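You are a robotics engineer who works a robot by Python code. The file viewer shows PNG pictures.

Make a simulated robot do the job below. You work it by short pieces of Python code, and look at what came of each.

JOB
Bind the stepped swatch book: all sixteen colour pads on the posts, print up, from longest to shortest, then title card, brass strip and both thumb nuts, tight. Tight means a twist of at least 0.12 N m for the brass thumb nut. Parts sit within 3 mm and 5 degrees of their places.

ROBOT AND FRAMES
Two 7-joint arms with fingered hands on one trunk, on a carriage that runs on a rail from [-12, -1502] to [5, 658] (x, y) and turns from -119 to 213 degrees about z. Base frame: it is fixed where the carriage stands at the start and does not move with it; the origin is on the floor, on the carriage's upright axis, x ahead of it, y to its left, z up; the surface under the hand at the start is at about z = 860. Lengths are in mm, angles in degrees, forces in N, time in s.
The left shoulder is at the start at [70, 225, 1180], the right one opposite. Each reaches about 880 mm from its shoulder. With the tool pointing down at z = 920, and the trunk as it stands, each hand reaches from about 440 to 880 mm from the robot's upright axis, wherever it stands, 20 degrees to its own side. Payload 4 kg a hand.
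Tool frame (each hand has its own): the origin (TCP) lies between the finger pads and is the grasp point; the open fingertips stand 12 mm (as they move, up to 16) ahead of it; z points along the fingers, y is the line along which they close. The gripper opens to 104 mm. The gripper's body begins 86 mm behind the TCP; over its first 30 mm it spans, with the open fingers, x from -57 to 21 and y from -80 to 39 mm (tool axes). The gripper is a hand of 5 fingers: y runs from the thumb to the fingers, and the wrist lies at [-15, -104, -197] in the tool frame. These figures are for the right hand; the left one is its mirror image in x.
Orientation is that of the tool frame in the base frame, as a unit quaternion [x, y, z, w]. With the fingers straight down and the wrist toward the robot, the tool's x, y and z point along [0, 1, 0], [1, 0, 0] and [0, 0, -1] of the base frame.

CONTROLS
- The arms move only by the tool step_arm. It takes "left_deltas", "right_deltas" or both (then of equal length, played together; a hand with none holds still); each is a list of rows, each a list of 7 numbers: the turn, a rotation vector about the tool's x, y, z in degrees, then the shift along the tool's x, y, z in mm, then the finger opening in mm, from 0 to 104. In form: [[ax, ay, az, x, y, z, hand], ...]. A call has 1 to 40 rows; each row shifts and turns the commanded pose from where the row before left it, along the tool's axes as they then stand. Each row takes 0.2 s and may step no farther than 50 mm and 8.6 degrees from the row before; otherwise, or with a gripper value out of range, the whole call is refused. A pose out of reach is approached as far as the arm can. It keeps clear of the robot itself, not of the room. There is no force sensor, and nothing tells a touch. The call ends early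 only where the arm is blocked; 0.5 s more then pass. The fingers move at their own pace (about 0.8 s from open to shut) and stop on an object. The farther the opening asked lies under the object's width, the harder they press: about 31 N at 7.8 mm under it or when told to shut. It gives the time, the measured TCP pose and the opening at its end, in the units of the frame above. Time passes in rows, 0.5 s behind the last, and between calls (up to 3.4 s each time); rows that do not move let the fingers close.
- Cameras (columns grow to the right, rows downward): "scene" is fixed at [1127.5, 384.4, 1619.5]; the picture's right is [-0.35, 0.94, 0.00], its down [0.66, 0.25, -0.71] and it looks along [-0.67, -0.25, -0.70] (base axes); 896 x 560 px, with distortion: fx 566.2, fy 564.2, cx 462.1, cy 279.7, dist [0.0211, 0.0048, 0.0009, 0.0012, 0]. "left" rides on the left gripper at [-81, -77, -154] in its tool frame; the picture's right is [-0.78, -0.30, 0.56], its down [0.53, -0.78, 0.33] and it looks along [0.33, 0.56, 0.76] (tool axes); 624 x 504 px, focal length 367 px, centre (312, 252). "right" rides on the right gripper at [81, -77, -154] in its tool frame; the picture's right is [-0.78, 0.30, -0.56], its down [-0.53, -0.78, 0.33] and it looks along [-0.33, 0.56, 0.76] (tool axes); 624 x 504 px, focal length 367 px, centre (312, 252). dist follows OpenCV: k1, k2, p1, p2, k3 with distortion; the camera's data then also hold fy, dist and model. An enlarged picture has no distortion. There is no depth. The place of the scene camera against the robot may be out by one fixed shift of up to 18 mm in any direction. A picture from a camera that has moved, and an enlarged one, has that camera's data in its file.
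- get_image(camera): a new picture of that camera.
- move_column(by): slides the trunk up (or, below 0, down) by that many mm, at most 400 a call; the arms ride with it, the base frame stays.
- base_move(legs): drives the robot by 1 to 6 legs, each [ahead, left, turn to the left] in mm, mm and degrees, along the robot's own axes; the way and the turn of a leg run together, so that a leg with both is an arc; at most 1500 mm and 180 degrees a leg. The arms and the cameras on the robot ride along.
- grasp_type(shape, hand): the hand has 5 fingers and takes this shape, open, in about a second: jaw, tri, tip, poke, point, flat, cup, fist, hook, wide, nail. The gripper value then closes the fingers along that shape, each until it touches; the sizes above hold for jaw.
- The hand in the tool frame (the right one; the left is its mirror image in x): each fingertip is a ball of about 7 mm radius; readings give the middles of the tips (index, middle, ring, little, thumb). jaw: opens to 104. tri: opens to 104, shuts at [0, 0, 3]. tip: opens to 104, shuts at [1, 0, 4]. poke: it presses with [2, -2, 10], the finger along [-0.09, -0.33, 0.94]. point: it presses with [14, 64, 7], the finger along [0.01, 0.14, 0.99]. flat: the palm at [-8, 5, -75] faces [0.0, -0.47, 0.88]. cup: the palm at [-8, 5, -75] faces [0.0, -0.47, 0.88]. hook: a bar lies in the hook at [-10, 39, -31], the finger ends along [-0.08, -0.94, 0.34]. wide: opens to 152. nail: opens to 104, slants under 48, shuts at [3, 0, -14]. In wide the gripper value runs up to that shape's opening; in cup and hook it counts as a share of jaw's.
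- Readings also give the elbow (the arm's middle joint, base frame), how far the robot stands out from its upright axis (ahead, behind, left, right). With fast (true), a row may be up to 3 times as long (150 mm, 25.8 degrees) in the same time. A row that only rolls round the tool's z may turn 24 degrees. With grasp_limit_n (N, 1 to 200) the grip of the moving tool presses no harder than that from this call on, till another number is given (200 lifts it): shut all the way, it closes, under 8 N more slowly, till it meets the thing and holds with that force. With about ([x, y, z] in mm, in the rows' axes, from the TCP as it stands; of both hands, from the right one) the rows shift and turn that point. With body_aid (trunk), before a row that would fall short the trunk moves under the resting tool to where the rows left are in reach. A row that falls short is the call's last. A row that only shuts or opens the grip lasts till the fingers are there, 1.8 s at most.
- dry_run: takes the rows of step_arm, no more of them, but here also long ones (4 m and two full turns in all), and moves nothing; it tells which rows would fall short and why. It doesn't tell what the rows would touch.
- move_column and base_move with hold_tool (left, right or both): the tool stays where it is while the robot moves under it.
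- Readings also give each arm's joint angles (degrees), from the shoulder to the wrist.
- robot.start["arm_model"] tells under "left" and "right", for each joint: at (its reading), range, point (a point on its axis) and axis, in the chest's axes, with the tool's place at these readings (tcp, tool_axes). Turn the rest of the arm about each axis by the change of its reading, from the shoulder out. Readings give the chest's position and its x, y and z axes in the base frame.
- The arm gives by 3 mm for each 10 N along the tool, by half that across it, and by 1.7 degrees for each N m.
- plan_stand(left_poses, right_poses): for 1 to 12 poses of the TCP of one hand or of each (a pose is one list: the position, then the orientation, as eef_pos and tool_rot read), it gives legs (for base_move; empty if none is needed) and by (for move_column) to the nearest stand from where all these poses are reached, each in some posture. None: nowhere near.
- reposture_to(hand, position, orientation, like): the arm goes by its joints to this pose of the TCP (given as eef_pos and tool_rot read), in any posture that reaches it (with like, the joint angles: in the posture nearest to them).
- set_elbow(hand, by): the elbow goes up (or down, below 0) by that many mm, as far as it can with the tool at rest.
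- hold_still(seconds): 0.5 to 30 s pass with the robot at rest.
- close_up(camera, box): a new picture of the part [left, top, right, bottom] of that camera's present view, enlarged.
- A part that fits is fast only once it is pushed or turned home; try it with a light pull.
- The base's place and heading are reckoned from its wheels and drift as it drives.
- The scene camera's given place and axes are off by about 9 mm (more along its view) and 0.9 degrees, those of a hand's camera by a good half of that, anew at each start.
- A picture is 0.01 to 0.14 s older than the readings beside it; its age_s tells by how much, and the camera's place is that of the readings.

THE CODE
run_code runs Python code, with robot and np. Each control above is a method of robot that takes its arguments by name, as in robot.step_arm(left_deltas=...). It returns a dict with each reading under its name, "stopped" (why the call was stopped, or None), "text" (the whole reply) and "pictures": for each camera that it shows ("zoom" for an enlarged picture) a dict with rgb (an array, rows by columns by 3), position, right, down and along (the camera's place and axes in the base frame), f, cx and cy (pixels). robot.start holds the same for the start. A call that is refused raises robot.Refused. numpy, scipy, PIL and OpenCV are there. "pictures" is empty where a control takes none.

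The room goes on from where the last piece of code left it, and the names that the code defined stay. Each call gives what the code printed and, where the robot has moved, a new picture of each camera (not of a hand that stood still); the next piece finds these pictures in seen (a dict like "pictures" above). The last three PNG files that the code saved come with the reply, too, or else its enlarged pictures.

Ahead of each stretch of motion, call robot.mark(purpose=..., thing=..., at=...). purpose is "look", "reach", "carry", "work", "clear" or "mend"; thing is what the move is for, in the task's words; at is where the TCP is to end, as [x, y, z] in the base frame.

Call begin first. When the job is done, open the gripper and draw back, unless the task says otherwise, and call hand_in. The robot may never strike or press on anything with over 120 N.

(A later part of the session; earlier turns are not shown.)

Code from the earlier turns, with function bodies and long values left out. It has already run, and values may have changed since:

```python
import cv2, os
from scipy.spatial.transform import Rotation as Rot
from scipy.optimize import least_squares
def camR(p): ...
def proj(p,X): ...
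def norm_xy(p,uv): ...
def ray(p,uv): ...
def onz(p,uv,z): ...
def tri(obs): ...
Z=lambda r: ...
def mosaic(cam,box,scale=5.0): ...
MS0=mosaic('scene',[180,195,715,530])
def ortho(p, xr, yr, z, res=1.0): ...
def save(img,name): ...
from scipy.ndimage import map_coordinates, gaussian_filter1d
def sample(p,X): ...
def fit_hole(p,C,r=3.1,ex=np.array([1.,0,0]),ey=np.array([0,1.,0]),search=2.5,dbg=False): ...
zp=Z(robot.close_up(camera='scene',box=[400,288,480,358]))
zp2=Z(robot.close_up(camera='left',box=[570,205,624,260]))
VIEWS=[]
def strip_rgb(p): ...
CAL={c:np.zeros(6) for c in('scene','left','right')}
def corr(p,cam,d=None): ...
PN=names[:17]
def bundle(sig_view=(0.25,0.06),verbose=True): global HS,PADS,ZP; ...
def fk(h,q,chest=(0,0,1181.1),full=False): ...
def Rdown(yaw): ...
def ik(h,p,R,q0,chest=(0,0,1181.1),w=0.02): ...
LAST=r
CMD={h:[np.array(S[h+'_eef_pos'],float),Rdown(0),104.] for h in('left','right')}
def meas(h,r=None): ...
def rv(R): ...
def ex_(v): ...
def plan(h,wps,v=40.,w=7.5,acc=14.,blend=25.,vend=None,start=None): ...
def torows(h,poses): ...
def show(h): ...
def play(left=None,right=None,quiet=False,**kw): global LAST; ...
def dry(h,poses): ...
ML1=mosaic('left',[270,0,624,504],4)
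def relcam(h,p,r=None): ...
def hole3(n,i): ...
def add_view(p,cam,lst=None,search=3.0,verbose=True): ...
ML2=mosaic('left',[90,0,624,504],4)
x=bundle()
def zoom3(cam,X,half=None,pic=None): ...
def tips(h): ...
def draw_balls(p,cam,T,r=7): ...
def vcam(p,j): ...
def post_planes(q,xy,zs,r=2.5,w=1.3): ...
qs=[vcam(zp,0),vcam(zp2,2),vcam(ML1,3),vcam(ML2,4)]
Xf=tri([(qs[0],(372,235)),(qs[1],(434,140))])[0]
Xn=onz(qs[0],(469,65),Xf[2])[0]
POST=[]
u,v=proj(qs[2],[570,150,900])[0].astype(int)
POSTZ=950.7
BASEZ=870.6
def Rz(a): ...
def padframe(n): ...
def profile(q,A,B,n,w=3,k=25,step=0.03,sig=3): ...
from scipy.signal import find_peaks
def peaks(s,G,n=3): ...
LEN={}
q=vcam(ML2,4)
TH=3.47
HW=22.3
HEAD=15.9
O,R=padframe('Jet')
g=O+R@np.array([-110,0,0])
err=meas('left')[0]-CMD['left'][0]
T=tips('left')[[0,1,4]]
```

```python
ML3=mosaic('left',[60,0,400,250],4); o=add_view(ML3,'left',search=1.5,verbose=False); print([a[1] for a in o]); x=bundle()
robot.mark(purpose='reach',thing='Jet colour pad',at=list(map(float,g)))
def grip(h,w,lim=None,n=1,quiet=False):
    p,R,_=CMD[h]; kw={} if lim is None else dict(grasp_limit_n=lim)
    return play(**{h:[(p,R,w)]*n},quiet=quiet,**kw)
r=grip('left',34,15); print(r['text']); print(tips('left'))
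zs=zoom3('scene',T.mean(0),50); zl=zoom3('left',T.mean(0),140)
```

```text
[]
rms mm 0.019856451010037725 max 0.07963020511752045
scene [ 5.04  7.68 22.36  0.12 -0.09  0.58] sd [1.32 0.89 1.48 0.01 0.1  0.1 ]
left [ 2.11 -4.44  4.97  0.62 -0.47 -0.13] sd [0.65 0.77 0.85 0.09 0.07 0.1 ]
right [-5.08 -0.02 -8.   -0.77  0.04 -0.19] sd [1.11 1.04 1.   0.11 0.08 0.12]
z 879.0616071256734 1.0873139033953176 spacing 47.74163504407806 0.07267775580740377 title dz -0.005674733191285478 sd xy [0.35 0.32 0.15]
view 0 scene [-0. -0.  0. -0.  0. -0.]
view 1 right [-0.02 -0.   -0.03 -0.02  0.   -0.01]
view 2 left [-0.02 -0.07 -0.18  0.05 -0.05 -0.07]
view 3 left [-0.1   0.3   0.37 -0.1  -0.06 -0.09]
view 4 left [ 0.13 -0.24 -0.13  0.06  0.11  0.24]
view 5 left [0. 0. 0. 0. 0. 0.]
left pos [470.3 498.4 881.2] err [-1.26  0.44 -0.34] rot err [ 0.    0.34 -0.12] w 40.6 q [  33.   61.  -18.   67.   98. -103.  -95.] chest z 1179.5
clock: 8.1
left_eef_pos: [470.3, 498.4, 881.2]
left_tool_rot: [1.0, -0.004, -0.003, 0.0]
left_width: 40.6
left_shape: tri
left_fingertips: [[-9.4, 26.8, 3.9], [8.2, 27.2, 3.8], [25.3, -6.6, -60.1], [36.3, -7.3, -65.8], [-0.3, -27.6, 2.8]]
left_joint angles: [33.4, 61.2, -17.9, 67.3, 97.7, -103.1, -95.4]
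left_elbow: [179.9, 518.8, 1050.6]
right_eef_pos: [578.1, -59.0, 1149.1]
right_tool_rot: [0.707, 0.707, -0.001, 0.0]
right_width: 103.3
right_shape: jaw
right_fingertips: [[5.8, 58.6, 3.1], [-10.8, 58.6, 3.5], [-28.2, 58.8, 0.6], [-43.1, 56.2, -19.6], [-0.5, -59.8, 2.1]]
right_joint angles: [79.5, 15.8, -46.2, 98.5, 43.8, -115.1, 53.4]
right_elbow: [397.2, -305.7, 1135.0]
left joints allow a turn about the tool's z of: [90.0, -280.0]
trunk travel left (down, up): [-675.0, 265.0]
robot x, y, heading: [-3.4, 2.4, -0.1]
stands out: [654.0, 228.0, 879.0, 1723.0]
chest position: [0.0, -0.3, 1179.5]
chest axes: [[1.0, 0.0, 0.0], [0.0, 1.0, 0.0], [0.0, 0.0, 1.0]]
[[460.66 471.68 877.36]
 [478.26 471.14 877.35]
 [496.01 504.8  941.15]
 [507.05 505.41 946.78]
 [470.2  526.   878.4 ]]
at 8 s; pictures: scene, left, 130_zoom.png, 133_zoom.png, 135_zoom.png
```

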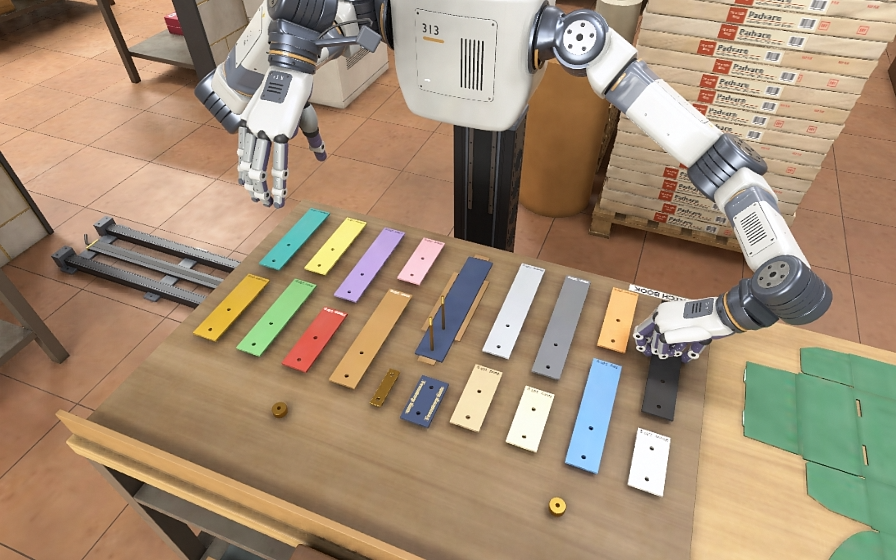

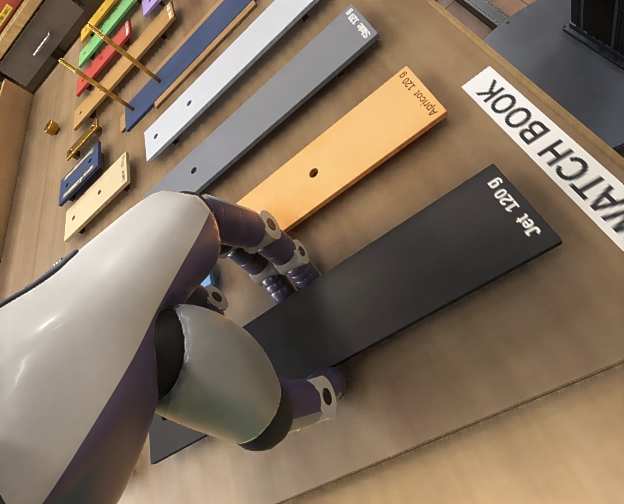

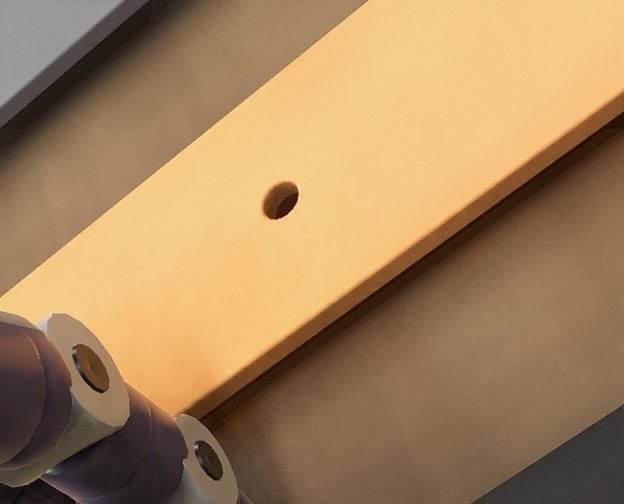

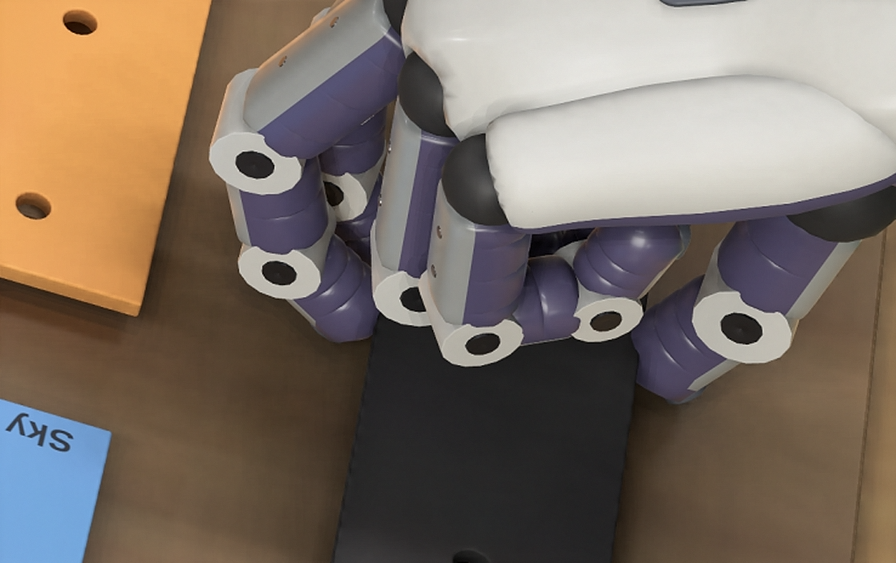

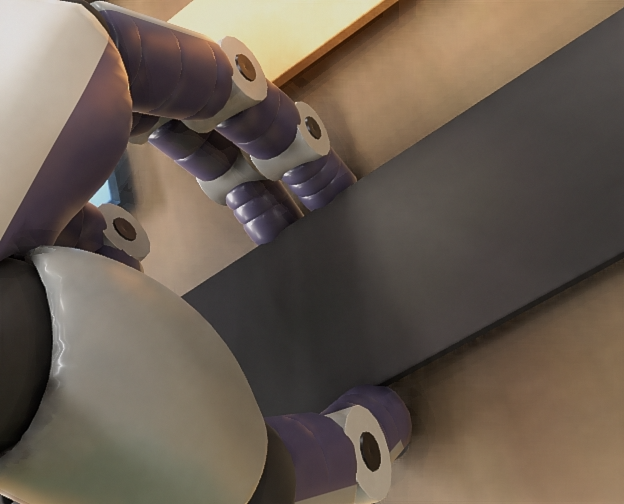

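```python
VIEWS.pop()
PF,PNr=np.array(POST[0]),np.array(POST[1]); PYAW=np.degrees(np.arctan2(*(PF-PNr)[::-1])); print(PYAW)
def goal(ztop): return np.array([*PF,ztop]),Rz(PYAW)
def cmd_for(h,cur,tgt):
    """commanded tool pose that brings a held thing from pose cur to tgt"""
    D=tgt[1]@cur[1].T; p,R,g=CMD[h]; return tgt[0]+D@(p-cur[0]),D@R
cur=padframe('Jet'); p1,R1=cmd_for('left',cur,goal(POSTZ+TH+20)); p0,R0,w0=CMD['left']; print(p1)
pl=plan('left',[(p0+[0,0,45],R0,w0),([p1[0],p1[1]+150,p1[2]+8],R1,w0),(p1,R1,w0)],blend=30)
dry('left',pl)
robot.mark(purpose='carry',thing='Jet colour pad',at=[float(p1[0]),float(p1[1]),878.])
r=play(left=pl); print(r['left_fingertips'])
zs=zoom3('scene',[*(PF+PNr)/2,POSTZ+10],75)
```

```text
-0.34679622339545224
[489.24 144.69 976.65]
13 rows; every row is in reach
left fingertips at the last pose, as now bent (base frame): [[480.0, 117.0, 973.0], [498.0, 117.0, 973.0], [514.0, 151.0, 1037.0], [525.0, 151.0, 1043.0], [489.0, 172.0, 974.0]]
left pos [487.4 144.1 977.1] err [-1.84 -0.59  0.45] rot err [ 0.12  0.34 -0.11] w 39.1 q [ 50.  37. -33. 105.  89. -95. -38.] chest z 1178.1
[[-9.2, 25.7, 3.4], [9.0, 26.6, 3.0], [25.8, -4.0, -66.2], [36.7, -6.3, -70.9], [-0.3, -27.6, 2.8]]
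at 11 s; pictures: scene, left, 140_zoom.png
```

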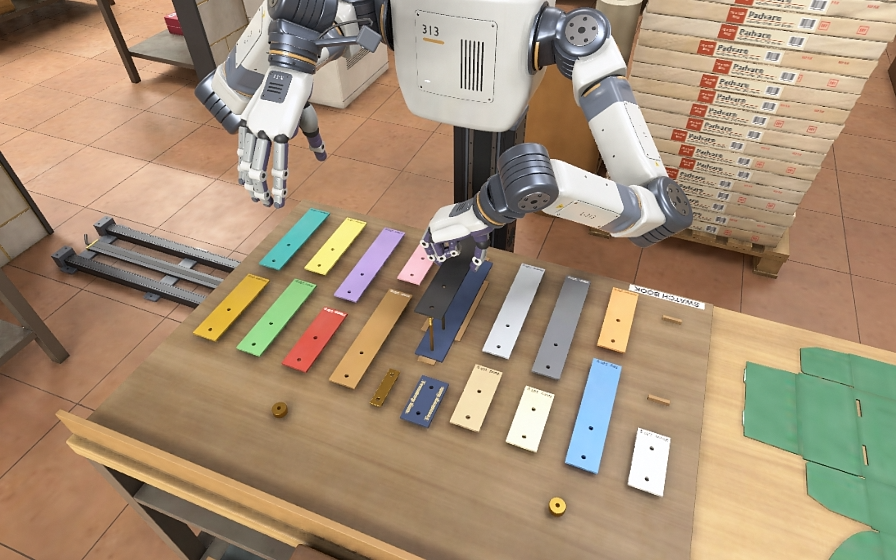

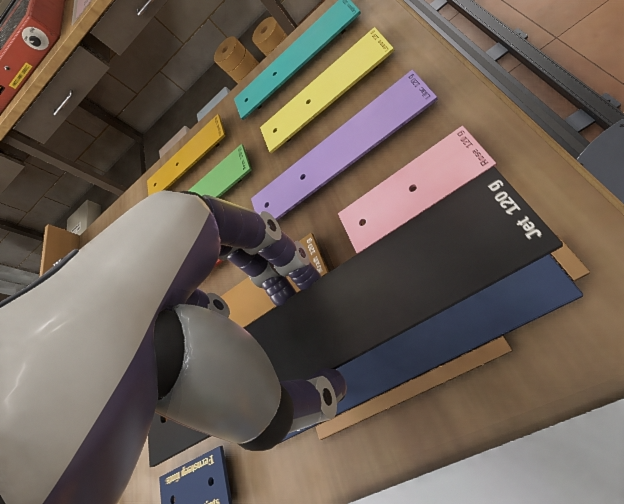

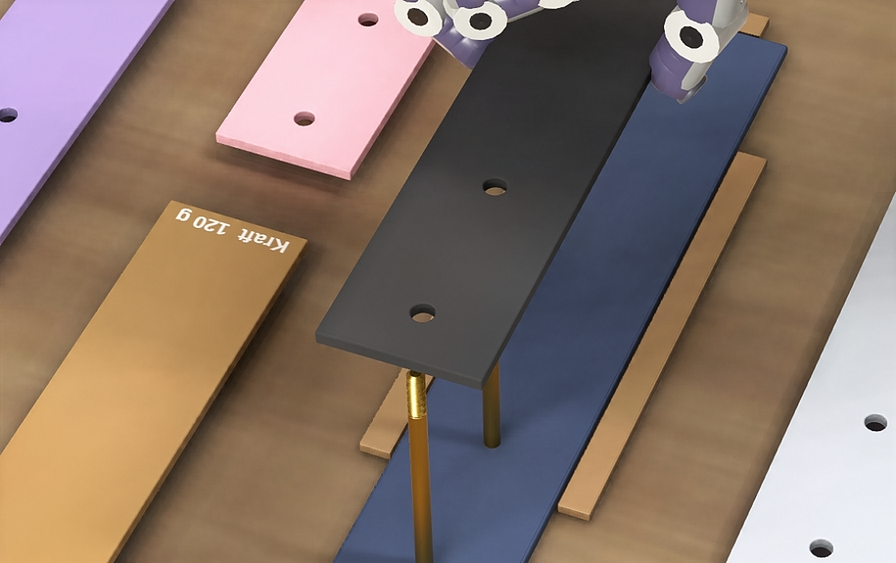

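```python
GONE={'Jet'}
ML4=mosaic('left',[140,0,624,504],3.2)
o=add_view(ML4,'left',lst=['Lagoon','Lemon','Lilac','Rose','Old gold','title'],search=2.5); x=bundle()
```

```text
Lagoon 0 [-0.02  0.52  0.  ] 3.11 0.067 0.81 True
Lagoon 1 [0.06 0.64 0.  ] 3.11 0.069 0.86 True
Lemon 0 [-0.14  0.41  0.  ] 3.07 0.055 0.94 True
Lemon 1 [-0.1   0.46  0.  ] 3.09 0.039 0.93 True
Lilac 0 [-0.27  0.2   0.  ] 3.19 0.049 0.96 True
Lilac 1 [-0.27  0.27  0.  ] 3.16 0.032 0.99 True
Rose 0 [-0.36  0.13  0.  ] 3.15 0.031 1.0 True
Rose 1 [-0.28  0.17  0.  ] 3.15 0.029 1.0 True
Old gold 0 [ 0.2  -0.02  0.  ] 3.08 0.131 0.61 False
Old gold 1 [0.19 0.15 0.  ] 3.15 0.077 0.71 False
title 1 [-0.22  0.13  0.  ] 3.19 0.031 0.99 True
rms mm 0.020570841891128747 max 0.08143986505760645
scene [ 3.7   7.33 22.71  0.12 -0.19  0.49] sd [0.72 0.82 1.13 0.01 0.04 0.04]
left [ 2.12 -3.87  4.82  0.51 -0.55 -0.22] sd [0.58 0.53 0.82 0.05 0.05 0.05]
right [-5.54  0.99 -8.45 -0.71 -0.01 -0.29] sd [0.83 0.66 0.89 0.08 0.07 0.08]
z 878.7305958927935 0.9979162916029906 spacing 47.75708843142424 0.043925369791156695 title dz -0.0035769513266198406 sd xy [0.34 0.32 0.08]
view 0 scene [ 0.  0. -0. -0. -0.  0.]
view 1 right [-0.03  0.01 -0.03 -0.02 -0.   -0.01]
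view 2 left [ 0.   -0.07 -0.18  0.08 -0.03 -0.08]
view 3 left [-0.13  0.31  0.38 -0.08 -0.05 -0.07]
view 4 left [ 0.25 -0.23 -0.03  0.09  0.14  0.23]
view 5 left [-0.1  -0.01 -0.11 -0.06 -0.05 -0.  ]
at 11 s; pictures: 151_zoom.png, 152_zoom.png, 153_zoom.png
```

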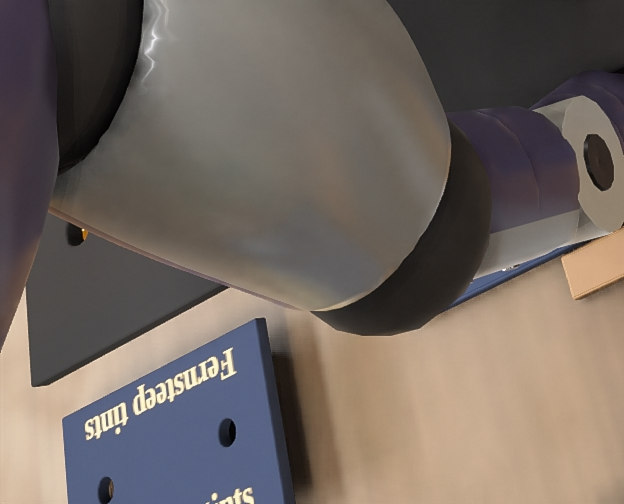

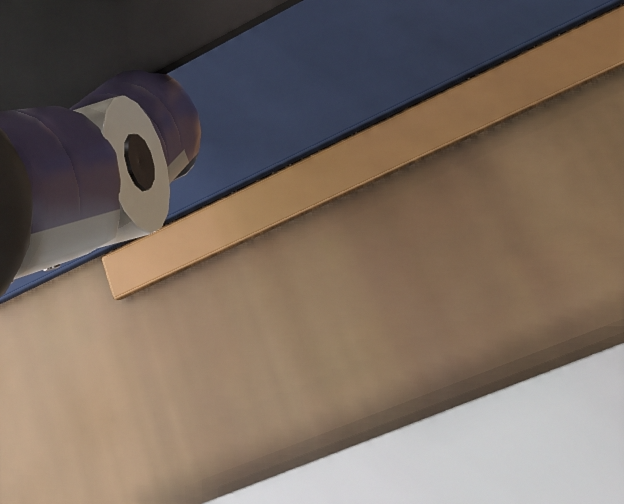

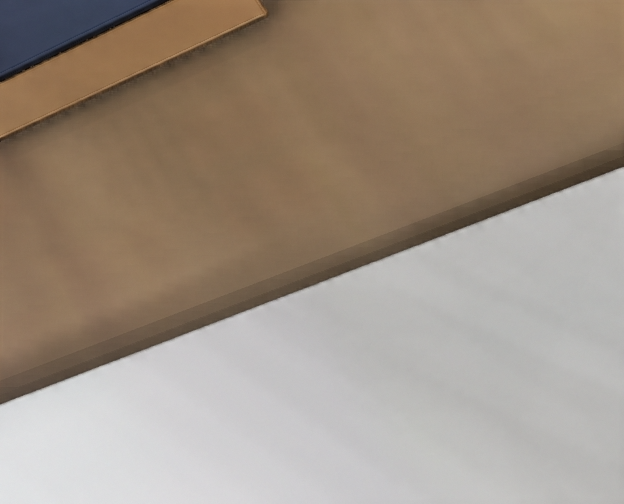

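```python
def update_posts():
    global PF,PNr,PYAW,POSTZ,BASEZ
    qs=[vcam(zp,0),vcam(zp2,2),vcam(ML1,3),vcam(ML2,4)]
    Xf=tri([(qs[0],(372,235)),(qs[1],(434,140))])[0]; Xn=onz(qs[0],(469,65),Xf[2])[0]; out=[]
    for X,use in((Xf,[0,1,2,3]),(Xn,[0,2,3])):
        A=[];b=[]
        for k in use:
            pp=post_planes(qs[k],X[:2],np.arange(886,930,8.)); n=pp[0][0]; A.append(n[:2]); b.append(np.median([n@P for n,P,w in pp]))
        out.append(np.linalg.lstsq(np.array(A),np.array(b),rcond=None)[0])
    PF,PNr=out; PYAW=np.degrees(np.arctan2(*(PF-PNr)[::-1])); POSTZ=Xf[2]; BASEZ=POSTZ-80.0
    print('posts',PF,PNr,round(PYAW,2),round(POSTZ,2))
update_posts()
def dims(n):
    if n=='strip': return dict(hw=9.0,head=9.95,tail=-HS-9.95,th=2.0)
    return dict(hw=HW,head=HEAD,tail=LEN[n],th=TH)
def segs(A,B,l=8.):
    A=np.array(A,float);B=np.array(B,float); n=max(int(np.linalg.norm(B-A)/l),1)
    return [(A+(B-A)*i/n,A+(B-A)*(i+1)/n) for i in range(n)]
def edge_meas(q,O,R,A,B,nrm,th,w):
    """A,B: top-edge segment in the pad frame, nrm: outward normal. gives (pad point, unit normal of sight plane, offset along it)"""
    a,b=O+R@A,O+R@B; m=(a+b)/2; d=m-q['position']; nw=R@nrm
    n=np.cross(b-a,d); n/=np.linalg.norm(n)
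    side=(-d@nw)>0
    out=n@(nw-R[:,2]) if side else n@(nw+R[:,2])
    if out<0:n=-n
    dz=float(n@(-R[:,2]*th)) if side else 0.
    uv=proj(q,[a,b]); H,W=q['rgb'].shape[:2]
    if (uv<12).any() or (uv[:,0]>W-12).any() or (uv[:,1]>H-12).any(): return None
    s=np.arange(-w-1,w+1+dz,0.04); t=np.linspace(0,1,14)[:,None,None]
    I=np.nanmean(sample(q,a+(b-a)*t+s[None,:,None]*n),0)
    if np.isnan(I).any(): return None
    G=np.linalg.norm(gaussian_filter1d(np.sqrt(I+10)*20,3,axis=0,order=1),axis=-1)/0.04
    sc=np.interp(s+dz,s,G)+(0.5*G if dz>0.9 else 0); sc[abs(s)>w]=0; s0=s[sc.argmax()]
    G2=np.where(abs(s-s0-dz)<0.3,G,0); k=G2.argmax()
    if G2[k]<12: return None
    M=(A+B)/2+(np.array([0,0,-th]) if side else 0)
    X=m+n*s[k]; nn=np.cross(b-a,X-q['position']); nn/=np.linalg.norm(nn); nn*=np.sign(nn@n)
    return M,nn
def fit_pad(n,pose,views,xg,ws=(2.5,1.2,0.6),holes=(0,1),prior=(3,2.),draw=True,extra=None):
    """views: list of (corrected picture, kind). pose: (far hole top centre, axes)"""
    D=dims(n); hw,hd,tl,th=D['hw'],D['head'],D['tail'],D['th']; O,R=pose; O0,R0=pose
    for it,w in enumerate(ws):
        E=[];Hh=[]
        for q,kind in views:
            if kind=='scene':
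                for i in holes:
                    X=O+R@np.array([-HS*i,0,0]); o=fit_hole(q,X,3.17,R[:,0],R[:,1],search=4 if it==0 else 0)
                    if o['rms']<0.08 and o['inl']>0.7 and abs(o['r']-3.17)<0.25: Hh.append((q,i,ray(q,o['uv'])[0]))
                    elif it==len(ws)-1: print('hole',i,'poor',round(o['rms'],2),o['inl'],round(o['r'],2))
        if it==0 and Hh:
            dl=[]
            for q,i,d in Hh:
                X=O+R@np.array([-HS*i,0,0]); v=X-q['position']; dl.append(q['position']+d*(v@d)-X)
        for q,kind in views:
            if kind=='scene':
                if it==0 and Hh: continue
                e=max(xg+42,tl+2)
                L=[(s,(1,0,0)) for s in segs((hd,-hw+2,0),(hd,hw-2,0))]
                if e<hd-10: L+=[(s,(0,sg,0)) for sg in(1,-1) for s in segs((hd-2,sg*hw,0),(e,sg*hw,0))]
            else:
                L=[(s,(-1,0,0)) for s in segs((tl,-hw+2,0),(tl,hw-2,0))]
                if xg-20>tl+8: L+=[(s,(0,sg,0)) for sg in(1,-1) for s in segs((tl+2,sg*hw,0),(xg-20,sg*hw,0))]
                sg=1 if kind=='left' else -1
                L+=[(s,(0,-sg,0)) for s in segs((xg+18,-sg*hw,0),(xg+34,-sg*hw,0))] if xg+34<hd else []
                if xg+92<hd-8: L+=[(s,(0,sg,0)) for s in segs((xg+92,sg*hw,0),(hd-2,sg*hw,0))]
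            if extra: L+=extra.get(kind,[])
            for (A,B),nr in L:
                m=edge_meas(q,O,R,A,B,np.array(nr,float),th,w)
                if m is not None: E.append((q,kind,*m))
        def f(v):
            R2=ex_(v[3:])@R; O2=O+v[:3]; r=[]
            for q,kind,M,nn in E: r.append(nn@(O2+R2@M-q['position'])/(0.25 if kind!='scene' else 0.15))
            for q,i,d in Hh: r+=list(np.cross(O2+R2@np.array([-HS*i,0,0])-q['position'],d)/0.04)
            g=np.array([xg,0,0]); r+=list((O2+R2@g-O0-R0@g)/prior[0])+list(rv(R2@R0.T)/prior[1])
            return np.array(r)
        v=least_squares(f,np.zeros(6)).x if it==0 else np.zeros(6)
        v=least_squares(f,v,loss='soft_l1' if it==0 else 'cauchy',f_scale=1.5).x; res=f(v); O=O+v[:3]; R=ex_(v[3:])@R
    er=np.array([nn@(O+R@M-q['position']) for q,kind,M,nn in E]); kinds=np.array([e[1] for e in E])
    info={k:(int((kinds==k).sum()),int((abs(er[kinds==k])<0.3).sum()),round(float(np.median(abs(er[kinds==k]))),2)) for k in set(kinds)}
    hr=[round(float(np.linalg.norm(np.cross(O+R@np.array([-HS*i,0,0])-q['position'],d))),2) for q,i,d in Hh]
    print('fit',n,{str(k):v for k,v in info.items()},'holes',hr,'moved',O-O0,rv(R@R0.T))
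    if draw:
        ims=[]
        for q,kind in views:
            im=q['rgb'].copy(); C=np.array([(hd,hw,0),(hd,-hw,0),(tl,-hw,0),(tl,hw,0)])
            for dz in(0,-th): cv2.polylines(im,[np.int32(proj(q,O+(C+[0,0,dz])@R.T)*16)],True,(0,255,0),1,cv2.LINE_AA,4)
            t=np.linspace(0,2*np.pi,40)
            for i in(0,1): cv2.polylines(im,[np.int32(proj(q,O+np.c_[3.17*np.cos(t)-HS*i,3.17*np.sin(t),0*t]@R.T)*16)],True,(255,0,0),1,cv2.LINE_AA,4)
            ims.append(cv2.resize(im,None,fx=640/im.shape[0],fy=640/im.shape[0],interpolation=cv2.INTER_AREA))
        save(np.hstack(ims),'fit.png')
    return O,R
def report(pose):
    O,R=pose; N=O+R@np.array([-HS,0,0])
    print('far hole off',O[:2]-PF,'near hole off',N[:2]-PNr,'underside over tips',round(O[2]-TH-POSTZ,1),round(N[2]-TH-POSTZ,1),'roll,pitch,yaw',rv(R@Rz(PYAW).T))
def inhand(h,pose):
    P,Q=meas(h); return Q.T@(pose[0]-P),Q.T@pose[1]
def fromhand(h,ih):
    P,Q=meas(h); return P+Q@ih[0],Q@ih[1]
Pg,Qg=np.array([470.3,498.4,881.2]),Rot.from_quat([1.0,-0.004,-0.003,0]).as_matrix()
IH=(Qg.T@(padframe('Jet')[0]-Pg),Qg.T@padframe('Jet')[1])
pose=fit_pad('Jet',fromhand('left',IH),[(corr(zs,'scene'),'scene'),(corr(ML4,'left'),'left')],-110); report(pose)
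pose2=fit_pad('Jet',fromhand('left',IH),[(corr(zs,'scene'),'scene'),(vcam(ML4,5),'left')],-110); report(pose2)
```

```text
posts [598.12 143.33] [550.35 143.72] -0.47 950.39
fit Jet {'scene': (25, 25, 0.01), 'left': (32, 32, 0.02)} holes [0.03, 0.01] moved [0.28 3.8  0.36] [ 0.34 -0.65  0.32]
far hole off [0.52 2.97] near hole off [0.53 2.72] underside over tips 21.1 20.6 roll,pitch,yaw [ 0.46 -0.65  0.31]
fit Jet {'scene': (25, 25, 0.03), 'left': (32, 32, 0.02)} holes [0.02, 0.02] moved [0.05 3.69 0.06] [ 0.25 -0.58  0.33]
far hole off [0.29 2.86] near hole off [0.3 2.6] underside over tips 20.8 20.4 roll,pitch,yaw [ 0.37 -0.58  0.32]
at 11 s; pictures: fit.png
```

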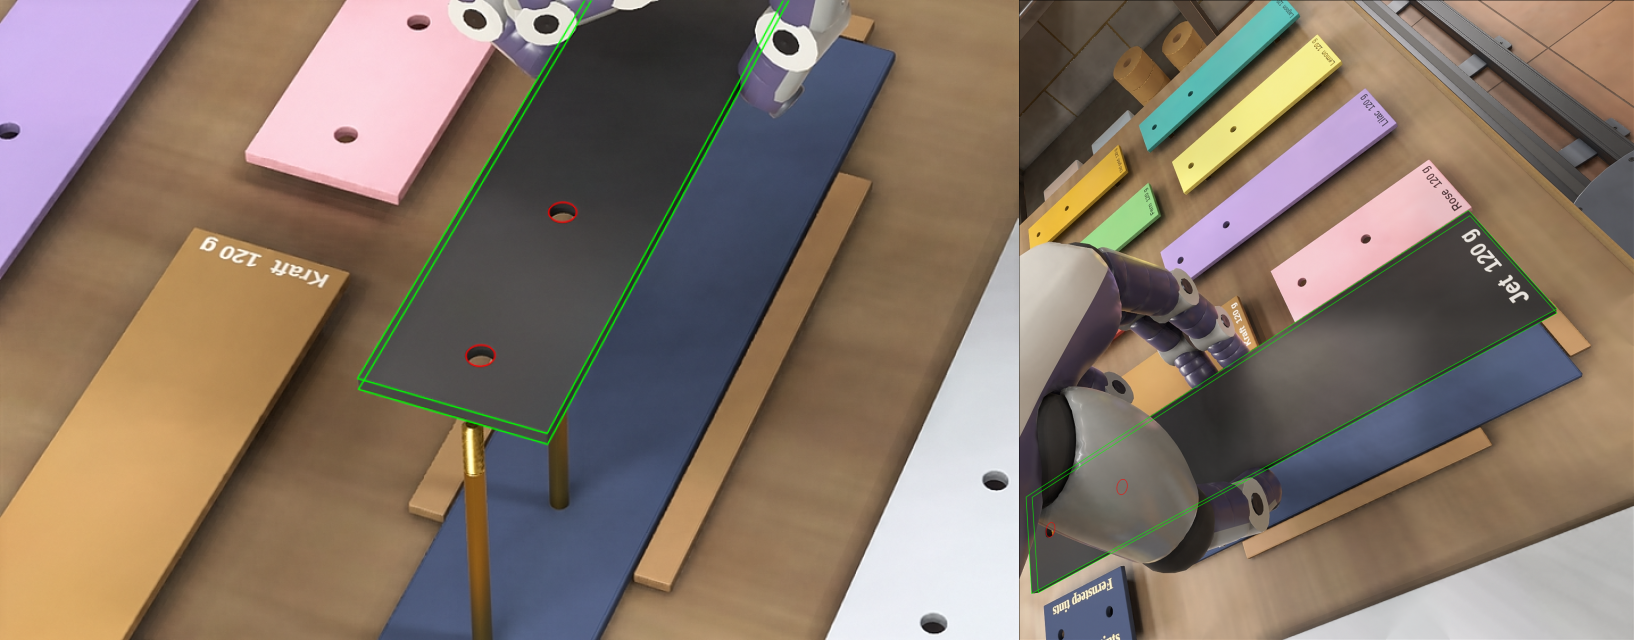

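```python
def look_pad(h,n,ih,xg,**kw):
    pose=fromhand(h,ih); O,R=pose
    zs=zoom3('scene',O+R@np.array([-20,0,0]),75)
    box=[150,130,600,504] if h=='left' else [24,130,474,504]
    mh=Z(robot.close_up(camera=h,box=box)) if kw.pop('fastpic',False) else mosaic(h,box,2.4)
    global LV; LV=[(corr(zs,'scene'),'scene'),(corr(mh,h),h)]
    pose=fit_pad(n,pose,LV,xg,**kw); report(pose); return pose,inhand(h,pose)
pose=pose2; IH=inhand('left',pose)
p1,R1=cmd_for('left',pose,goal(POSTZ+TH+2)); w0=CMD['left'][2]
robot.mark(purpose='carry',thing='Jet colour pad',at=[float(p1[0]),float(p1[1]),878.])
r=play(left=plan('left',[(p1,R1,w0)],v=12,acc=6)); print(r['left_fingertips'])
pose,IH=look_pad('left','Jet',IH,-110)
```

```text
left pos [487.6 143.7 960. ] err [-1.37  1.25  1.08] rot err [-0.32 -0.    0.21] w 38.8 q [ 47.  37. -34. 104.  88. -93. -40.] chest z 1178.1
[[-9.2, 25.7, 3.4], [7.8, 27.5, 3.9], [25.8, -4.0, -66.2], [36.7, -6.3, -70.9], [-0.3, -27.6, 2.8]]
fit Jet {'scene': (25, 18, 0.17), 'left': (29, 22, 0.15)} holes [0.07, 0.36] moved [ 1.4  -0.39  2.4 ] [ 0.6  -0.18  0.58]
far hole off [1.88 2.04] near hole off [1.89 1.3 ] underside over tips 5.7 5.2 roll,pitch,yaw [ 0.17 -0.53  0.9 ]
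at 12 s; pictures: scene, left, fit.png
```

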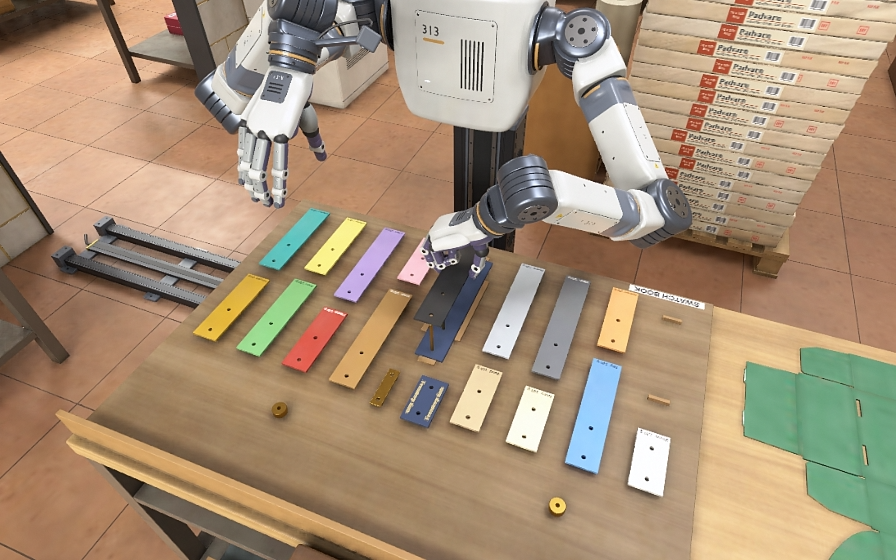

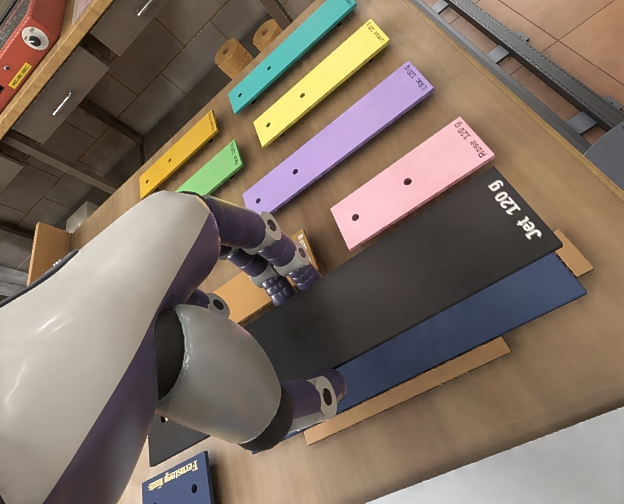

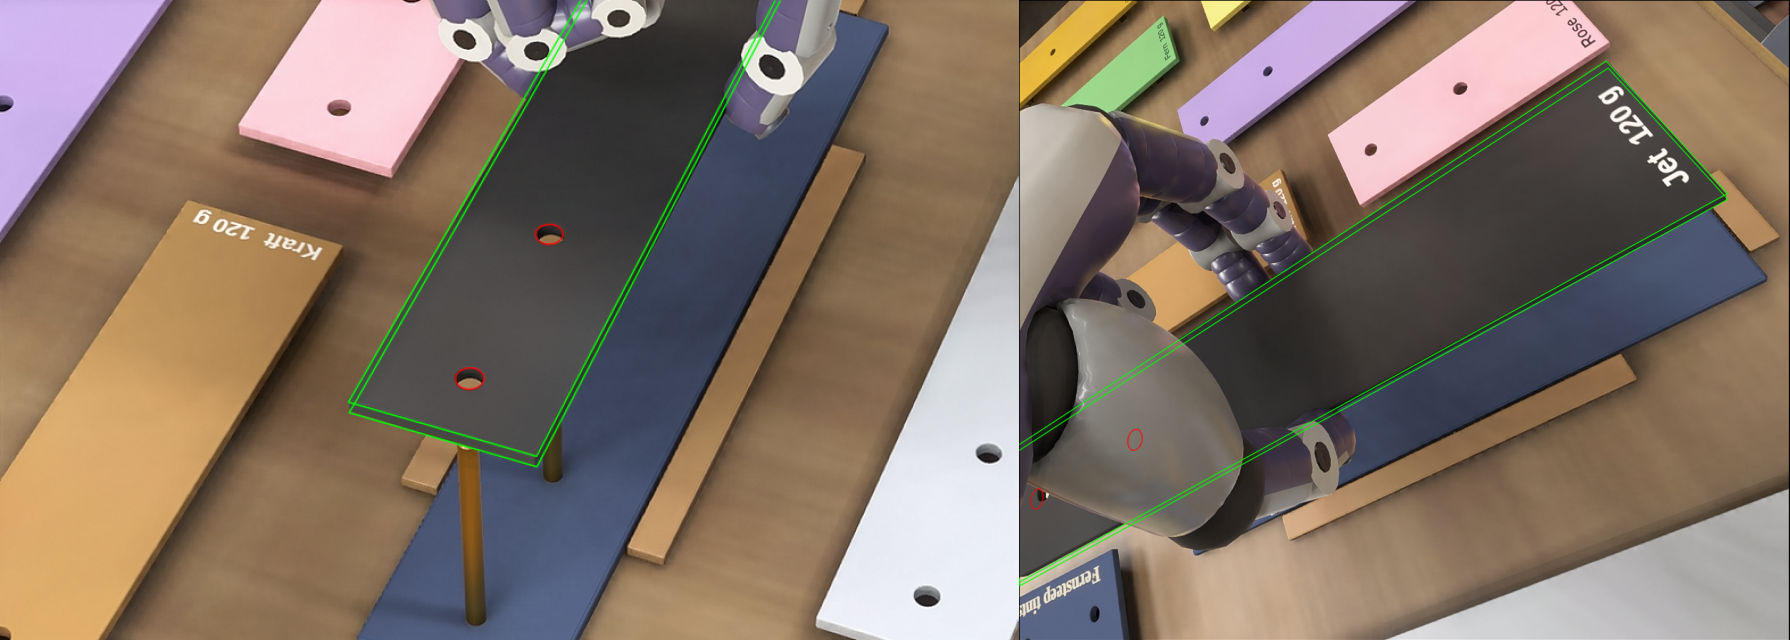

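```python
def refine_cam(p,cam,lst=None,verbose=True):
    q=corr(p,cam); obs=[]; H,W=p['rgb'].shape[:2]
    for n in (lst or [n for n in PN if n not in GONE]):
        for i in(0,1):
            X=hole3(n,i)
            if (X-q['position'])@q['along']<50: continue
            uv=proj(q,X)[0]
            if not(25<uv[0]<W-25 and 25<uv[1]<H-25): continue
            try:o=fit_hole(q,X,r=3.17,search=3)
            except Exception: continue
            if o['rms']<0.08 and o['inl']>0.75 and abs(o['r']-3.15)<0.2: obs.append((X,o['uv']))
    pp=strip_rgb(p)
    def f(e):
        qq=corr(pp,cam,CAL[cam]+e); r=[]
        for X,uv in obs: r+=list((proj(qq,X)[0]-uv)/qq['f']*np.linalg.norm(X-qq['position'])/0.05)
        return np.r_[r,e[:3]/0.5,e[3:]/0.15]
    s=least_squares(f,np.zeros(6),loss='soft_l1',f_scale=2)
    if verbose: print('cam fix',s.x,'from',len(obs),'rms',round(float(np.sqrt(np.mean(s.fun[:-6]**2))*0.05),3) if obs else None)
    return corr(p,cam,CAL[cam]+s.x)
M5=mosaic('left',[140,0,624,504],3.2)
print(relcam('left',M5)[0], relcam('left',ML4,dict(left_eef_pos=[487.4,144.1,977.1],left_tool_rot=LAST['left_tool_rot']))[0], LV[1][0]['position'],corr(M5,'left')['position'])
q5=refine_cam(M5,'left')
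zs=zoom3('scene',pose[0]+[-20,0,0],75)
print(np.abs(zs['rgb'].astype(int)-LV[0][0]['rgb']).mean() if zs['rgb'].shape==LV[0][0]['rgb'].shape else None)
for qq in (q5,corr(M5,'left')):
    pose=fit_pad('Jet',fromhand('left',inhand('left',pose)),[(corr(zs,'scene'),'scene'),(qq,'left')],-110,ws=(2.5,1.2,.8,.6)); report(pose)
```

```text
[ -79.64  -74.53 -153.42] [ -81.35  -75.41 -154.22] [ 407.92  215.62 1109.82] [ 407.92  215.62 1109.82]
cam fix [ 0.22  0.64 -2.33 -0.   -0.15 -0.11] from 9 rms 0.02
10.887144628055484
hole 1 poor 0.18 0.4027777777777778 2.82
fit Jet {'scene': (25, 25, 0.04), 'left': (31, 24, 0.09)} holes [0.44] moved [1.19 0.66 1.96] [ 0.77  2.66 -1.34]
far hole off [3.07 2.7 ] near hole off [3.11 3.07] underside over tips 7.6 9.4 roll,pitch,yaw [ 0.96  2.12 -0.46]
hole 1 poor 0.11 0.5694444444444444 2.68
fit Jet {'scene': (25, 13, 0.29), 'left': (29, 20, 0.16)} holes [0.06] moved [1.04 0.3  0.65] [ 0.71 -0.39  0.63]
far hole off [4.11 3.01] near hole off [4.14 2.82] underside over tips 8.3 9.7 roll,pitch,yaw [1.65 1.73 0.2 ]
at 12 s; pictures: fit.png
```

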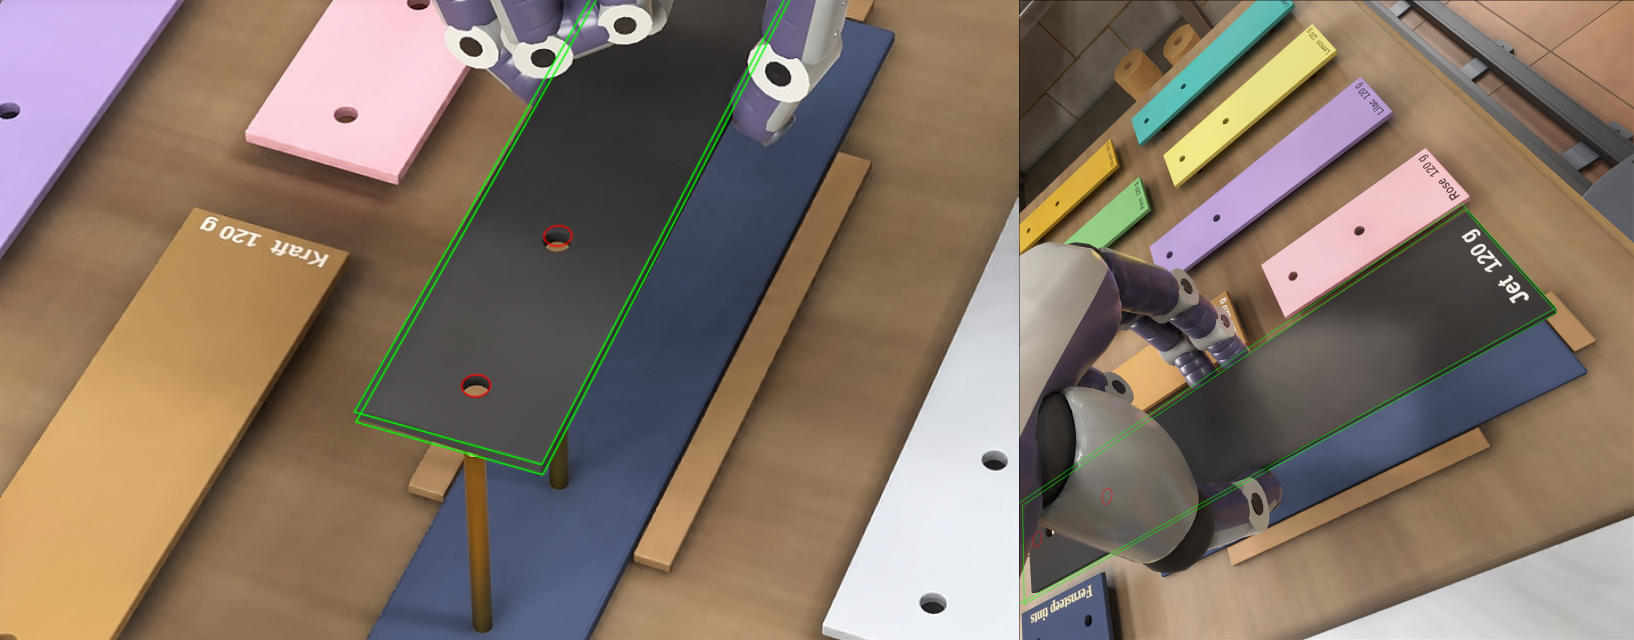

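```python
import inspect
def fit_pad(n,pose,views,xg,ws=(3,1.5,0.8,0.6),holes=(0,1),prior=(3,2.),draw=True,extra=None,use=None):
    D=dims(n); hw,hd,tl,th=D['hw'],D['head'],D['tail'],D['th']; O,R=pose; O0,R0=pose
    Hh=[]
    for q,kind in views:
        if kind=='scene':
            for i in holes:
                X=O+R@np.array([-HS*i,0,0]); o=fit_hole(q,X,3.17,R[:,0],R[:,1],search=5)
                if o['rms']<0.08 and o['inl']>0.7 and abs(o['r']-3.17)<0.2: Hh.append((q,i,ray(q,o['uv'])[0]))
                else: print('hole',i,'poor',round(o['rms'],2),round(o['inl'],2),round(o['r'],2))
    for it,w in enumerate((None,)+tuple(ws)):
        E=[]
        for q,kind in (views if w else []):
            if use is not None: L=use[kind]
            elif kind=='scene':
                e=max(xg+42,tl+2)
                L=[(s,(1,0,0)) for s in segs((hd,-hw+2,0),(hd,hw-2,0))]
                if e<hd-10: L+=[(s,(0,sg,0)) for sg in(1,-1) for s in segs((hd-2,sg*hw,0),(e,sg*hw,0))]
            else:
                L=[(s,(-1,0,0)) for s in segs((tl,-hw+2,0),(tl,hw-2,0))]
                if xg-20>tl+8: L+=[(s,(0,sg,0)) for sg in(1,-1) for s in segs((tl+2,sg*hw,0),(xg-20,sg*hw,0))]
                sg=1 if kind=='left' else -1
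                L+=[(s,(0,-sg,0)) for s in segs((xg+18,-sg*hw,0),(xg+34,-sg*hw,0))] if xg+34<hd else []
                if xg+92<hd-8: L+=[(s,(0,sg,0)) for s in segs((xg+92,sg*hw,0),(hd-2,sg*hw,0))]
            if extra: L=L+extra.get(kind,[])
            for (A,B),nr in L:
                m=edge_meas(q,O,R,A,B,np.array(nr,float),th,w)
                if m is not None: E.append((q,kind,*m))
        def f(v):
            R2=ex_(v[3:])@R; O2=O+v[:3]; r=[]
            for q,kind,M,nn in E: r.append(nn@(O2+R2@M-q['position'])/(0.2 if kind!='scene' else 0.15))
            for q,i,d in Hh: r+=list(np.cross(O2+R2@np.array([-HS*i,0,0])-q['position'],d)/(0.04 if w else 0.3))
            g=np.array([xg,0,0]); r+=list((O2+R2@g-O0-R0@g)/(np.array([.5,2,.5]) if not w else prior[0]))+list(rv(R2@R0.T)/(prior[1] if w else 1))
            return np.array(r)
        v=least_squares(f,np.zeros(6),loss='soft_l1' if it else 'linear',f_scale=1.5).x
        if it>1: v=least_squares(f,v,loss='cauchy',f_scale=1.5).x
        O=O+v[:3]; R=ex_(v[3:])@R
    er=np.array([nn@(O+R@M-q['position']) for q,kind,M,nn in E]); kinds=np.array([e[1] for e in E])
    info={str(k):(int((kinds==k).sum()),int((abs(er[kinds==k])<0.3).sum()),round(float(np.median(abs(er[kinds==k]))),2)) for k in set(kinds)}
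    hr=[round(float(np.linalg.norm(np.cross(O+R@np.array([-HS*i,0,0])-q['position'],d))),2) for q,i,d in Hh]
    global FITOK
    FITOK=len(hr)==len(holes) and max(hr+[0])<0.15 and all(v[1]>=0.75*v[0] and v[2]<0.13 for v in info.values()) and len(info)==len(views)
    print('fit',n,'OK' if FITOK else 'POOR',info,'holes',hr,'moved',O-O0,rv(R@R0.T))
    if draw:
        ims=[]
        for q,kind in views:
            im=q['rgb'].copy(); C=np.array([(hd,hw,0),(hd,-hw,0),(tl,-hw,0),(tl,hw,0)])
            cv2.polylines(im,[np.int32(proj(q,O+C@R.T)*16)],True,(0,255,0),1,cv2.LINE_AA,4)
            t=np.linspace(0,2*np.pi,40)
            for i in(0,1): cv2.polylines(im,[np.int32(proj(q,O+np.c_[3.17*np.cos(t)-HS*i,3.17*np.sin(t),0*t]@R.T)*16)],True,(255,0,0),1,cv2.LINE_AA,4)
            ims.append(cv2.resize(im,(int(im.shape[1]*480/im.shape[0]),480),interpolation=cv2.INTER_AREA))
        save(np.hstack(ims),'fit.png')
    return O,R
def look_pad(h,n,ih,xg,fixcam=False,**kw):
    pose=fromhand(h,ih); O,R=pose
    zs=zoom3('scene',O+R@np.array([-20,0,0]),75)
    box=[140,0 if fixcam else 130,600,504] if h=='left' else [24,0 if fixcam else 130,484,504]
    mh=mosaic(h,box,2.4)
    global LV; LV=[(corr(zs,'scene'),'scene'),(refine_cam(mh,h) if fixcam else corr(mh,h),h)]
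    pose=fit_pad(n,pose,LV,xg,**kw); report(pose); return pose,inhand(h,pose)
LAST=robot.hold_still(seconds=0.5); show('left'); print(LAST['left_fingertips'])
pose,IH=look_pad('left','Jet',inhand('left',pose2) if False else IH,-110,fixcam=True)
print(relcam('left',robot.get_image(camera='left')['pictures']['left'])[0])
```

```text
left pos [487.7 143.8 960.3] err [-1.27  1.35  1.38] rot err [-0.32 -0.    0.21] w 38.8 q [ 47.  37. -34. 104.  88. -93. -40.] chest z 1178.1
[[-9.2, 25.7, 3.4], [7.8, 27.5, 3.9], [25.8, -4.0, -66.2], [36.7, -6.3, -70.9], [1.5, -27.5, 3.2]]
cam fix [ 0.95  0.69 -1.39 -0.01 -0.17 -0.11] from 6 rms 0.023
fit Jet POOR {'scene': (25, 25, 0.04), 'left': (31, 24, 0.11)} holes [0.32, 1.6] moved [ 0.51 -1.77 -3.8 ] [ 1.06  4.37 -2.21]
far hole off [2.49 0.37] near hole off [2.62 1.45] underside over tips 2.2 5.4 roll,pitch,yaw [ 1.25  3.83 -1.33]
[ -79.74  -74.53 -153.42]
at 13 s; pictures: scene, fit.png
```

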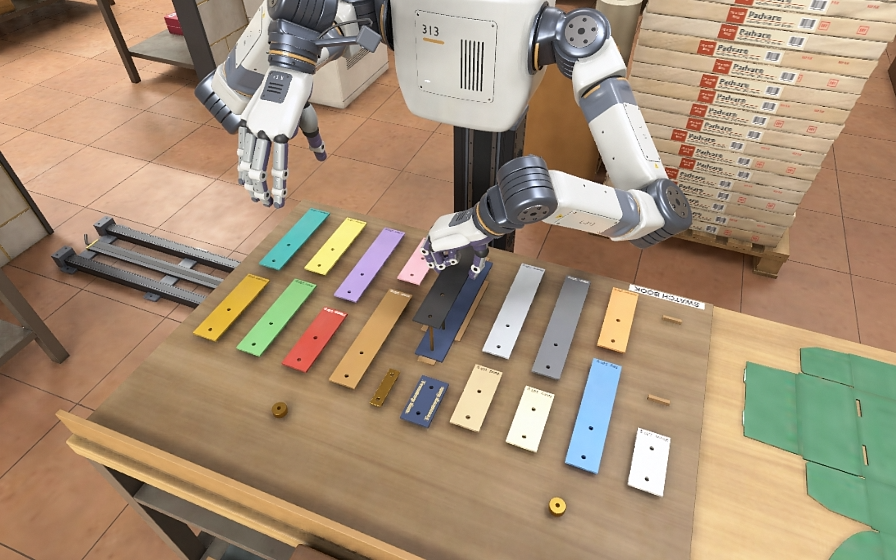

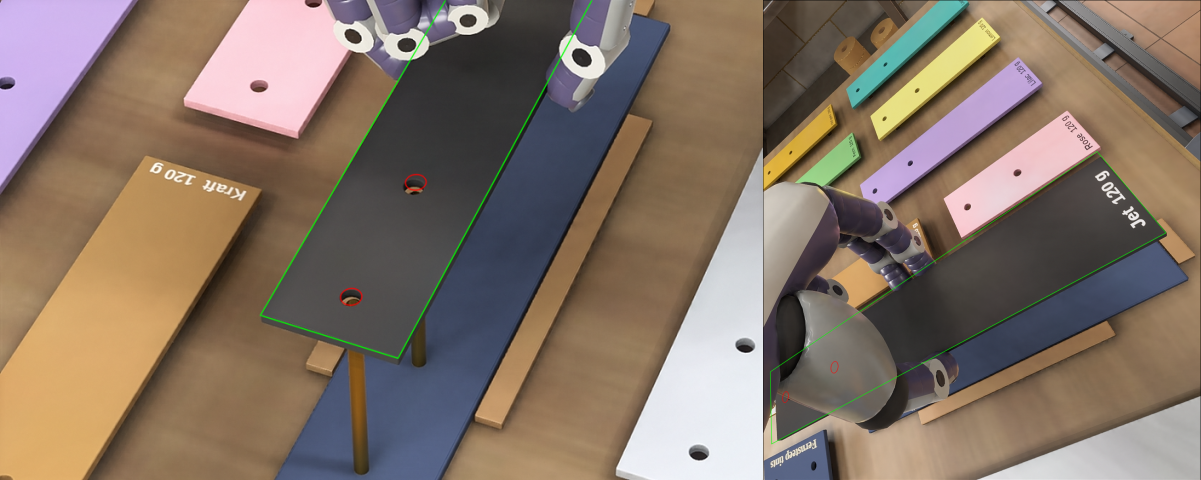

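```python
qS,q1,q2,q4=vcam(MS0,0),vcam(ML1,3),vcam(ML2,4),vcam(ML4,5)
def orthoB(q,z,xr=(-255,35),yr=(-45,45),res=0.2):
    xs=np.arange(xr[0],xr[1],res); ys=np.arange(yr[1],yr[0],-res); X,Y=np.meshgrid(xs,ys)
    Pw=np.array([*PF,z])+np.stack([X,Y,0*X],-1)@Rz(PYAW).T
    return np.nan_to_num(sample(q,Pw)).astype(np.uint8)
save(np.vstack([orthoB(q,BASEZ-1) for q in(qS,q1,q4)]),'a.png')
Ob,Rb=goal(BASEZ)
for zz in(0,-1,-2):
  print('z',zz)
  for nm,A,B,d in [('base left',(-60,24,0),(-200,24,0),1),('base right',(-60,-24,0),(-200,-24,0),1),('base tail',(-232,-20,0),(-232,-16,0),0),('Lcleat outer',(-60,34,0),(-170,34,0),1),('Lcleat tail',(-183,26,0),(-183,32,0),0),('Lcleat head',(-34,26,0),(-34,32,0),0),('Tcleat end',(-242,-10,0),(-242,10,0),0)]:
    print(nm,[peaks(*profile(q,Ob+Rb@(np.array(A)+[0,0,zz]),Ob+Rb@(np.array(B)+[0,0,zz]),Rb[:,d],4),2) for q in(qS,q1,q4)])
```

```text
z 0
base left [[(0.02, 170), (1.28, 362)], [(0.05, 118), (1.52, 341)], [(0.05, 157), (1.28, 279)]]
base right [[(-1.12, 292), (-0.28, 125)], [(-0.82, 194), (-0.04, 77)], [(-3.37, 2), (3.41, 1)]]
code15:7: RuntimeWarning: Mean of empty slice
  I=np.nanmean(sample(q,A+(B-A)*t+s[None,:,None]*n),0)
base tail [[(-0.76, 85), (-0.16, 41)], [], [(-3.82, 43), (-2.32, 186)]]
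Lcleat outer [[(0.77, 308), (1.73, 82)], [(1.07, 281), (3.68, 74)], [(0.35, 77), (0.74, 316)]]
Lcleat tail [[(-0.37, 49), (0.41, 170)], [(0.14, 513), (0.53, 67)], [(0.17, 282), (0.77, 77)]]
Lcleat head [[(0.35, 175), (2.21, 126)], [(-0.73, 46), (-0.13, 346)], [(-0.73, 63), (-0.19, 225)]]
Tcleat end [[(-1.72, 27), (-0.85, 105)], [], [(-1.03, 272), (-0.55, 39)]]
z -1
base left [[(-0.28, 171), (0.98, 362)], [(-1.09, 113), (0.35, 296)], [(-0.13, 157), (1.1, 269)]]
base right [[(-1.51, 297), (-0.61, 123)], [(-2.08, 196), (-1.3, 73)], [(-3.07, 1), (3.02, 2)]]
base tail [[(-1.78, 79), (-1.15, 41)], [], [(-3.82, 37), (-2.53, 125)]]
Lcleat outer [[(0.5, 304), (1.46, 85)], [(-0.04, 268), (2.63, 81)], [(0.2, 78), (0.59, 317)]]
Lcleat tail [[(-1.36, 48), (-0.55, 163)], [(0.35, 509), (0.74, 67)], [(0.23, 279), (0.83, 77)]]
Lcleat head [[(-0.43, 173), (1.49, 127)], [(-0.01, 41), (0.59, 299)], [(-0.13, 61), (0.41, 219)]]
Tcleat end [[(-2.77, 27), (-1.9, 105)], [], [(-1.21, 276), (-0.73, 41)]]
z -2
base left [[(-0.61, 167), (0.68, 369)], [(-2.26, 118), (-0.79, 319)], [(-0.31, 157), (0.89, 274)]]
base right [[(-1.87, 300), (-0.91, 125)], [(-3.4, 182), (-2.62, 72)], [(-3.22, 2), (1.88, 1)]]
base tail [[(-2.8, 73), (-2.17, 41)], [], [(-3.85, 28), (-2.8, 74)]]
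Lcleat outer [[(0.2, 309), (1.13, 83)], [(-1.15, 275), (2.27, 78)], [(0.08, 81), (0.44, 315)]]
Lcleat tail [[(-2.32, 45), (-1.51, 161)], [(-0.25, 76), (0.56, 502)], [(0.26, 278), (0.86, 77)]]
Lcleat head [[(-1.18, 169), (0.74, 124)], [(0.71, 40), (1.28, 254)], [(0.47, 61), (1.04, 216)]]
Tcleat end [[(-3.79, 28), (-2.92, 105)], [], [(-1.42, 273), (-0.91, 46)]]
at 13 s; pictures: a.png
```

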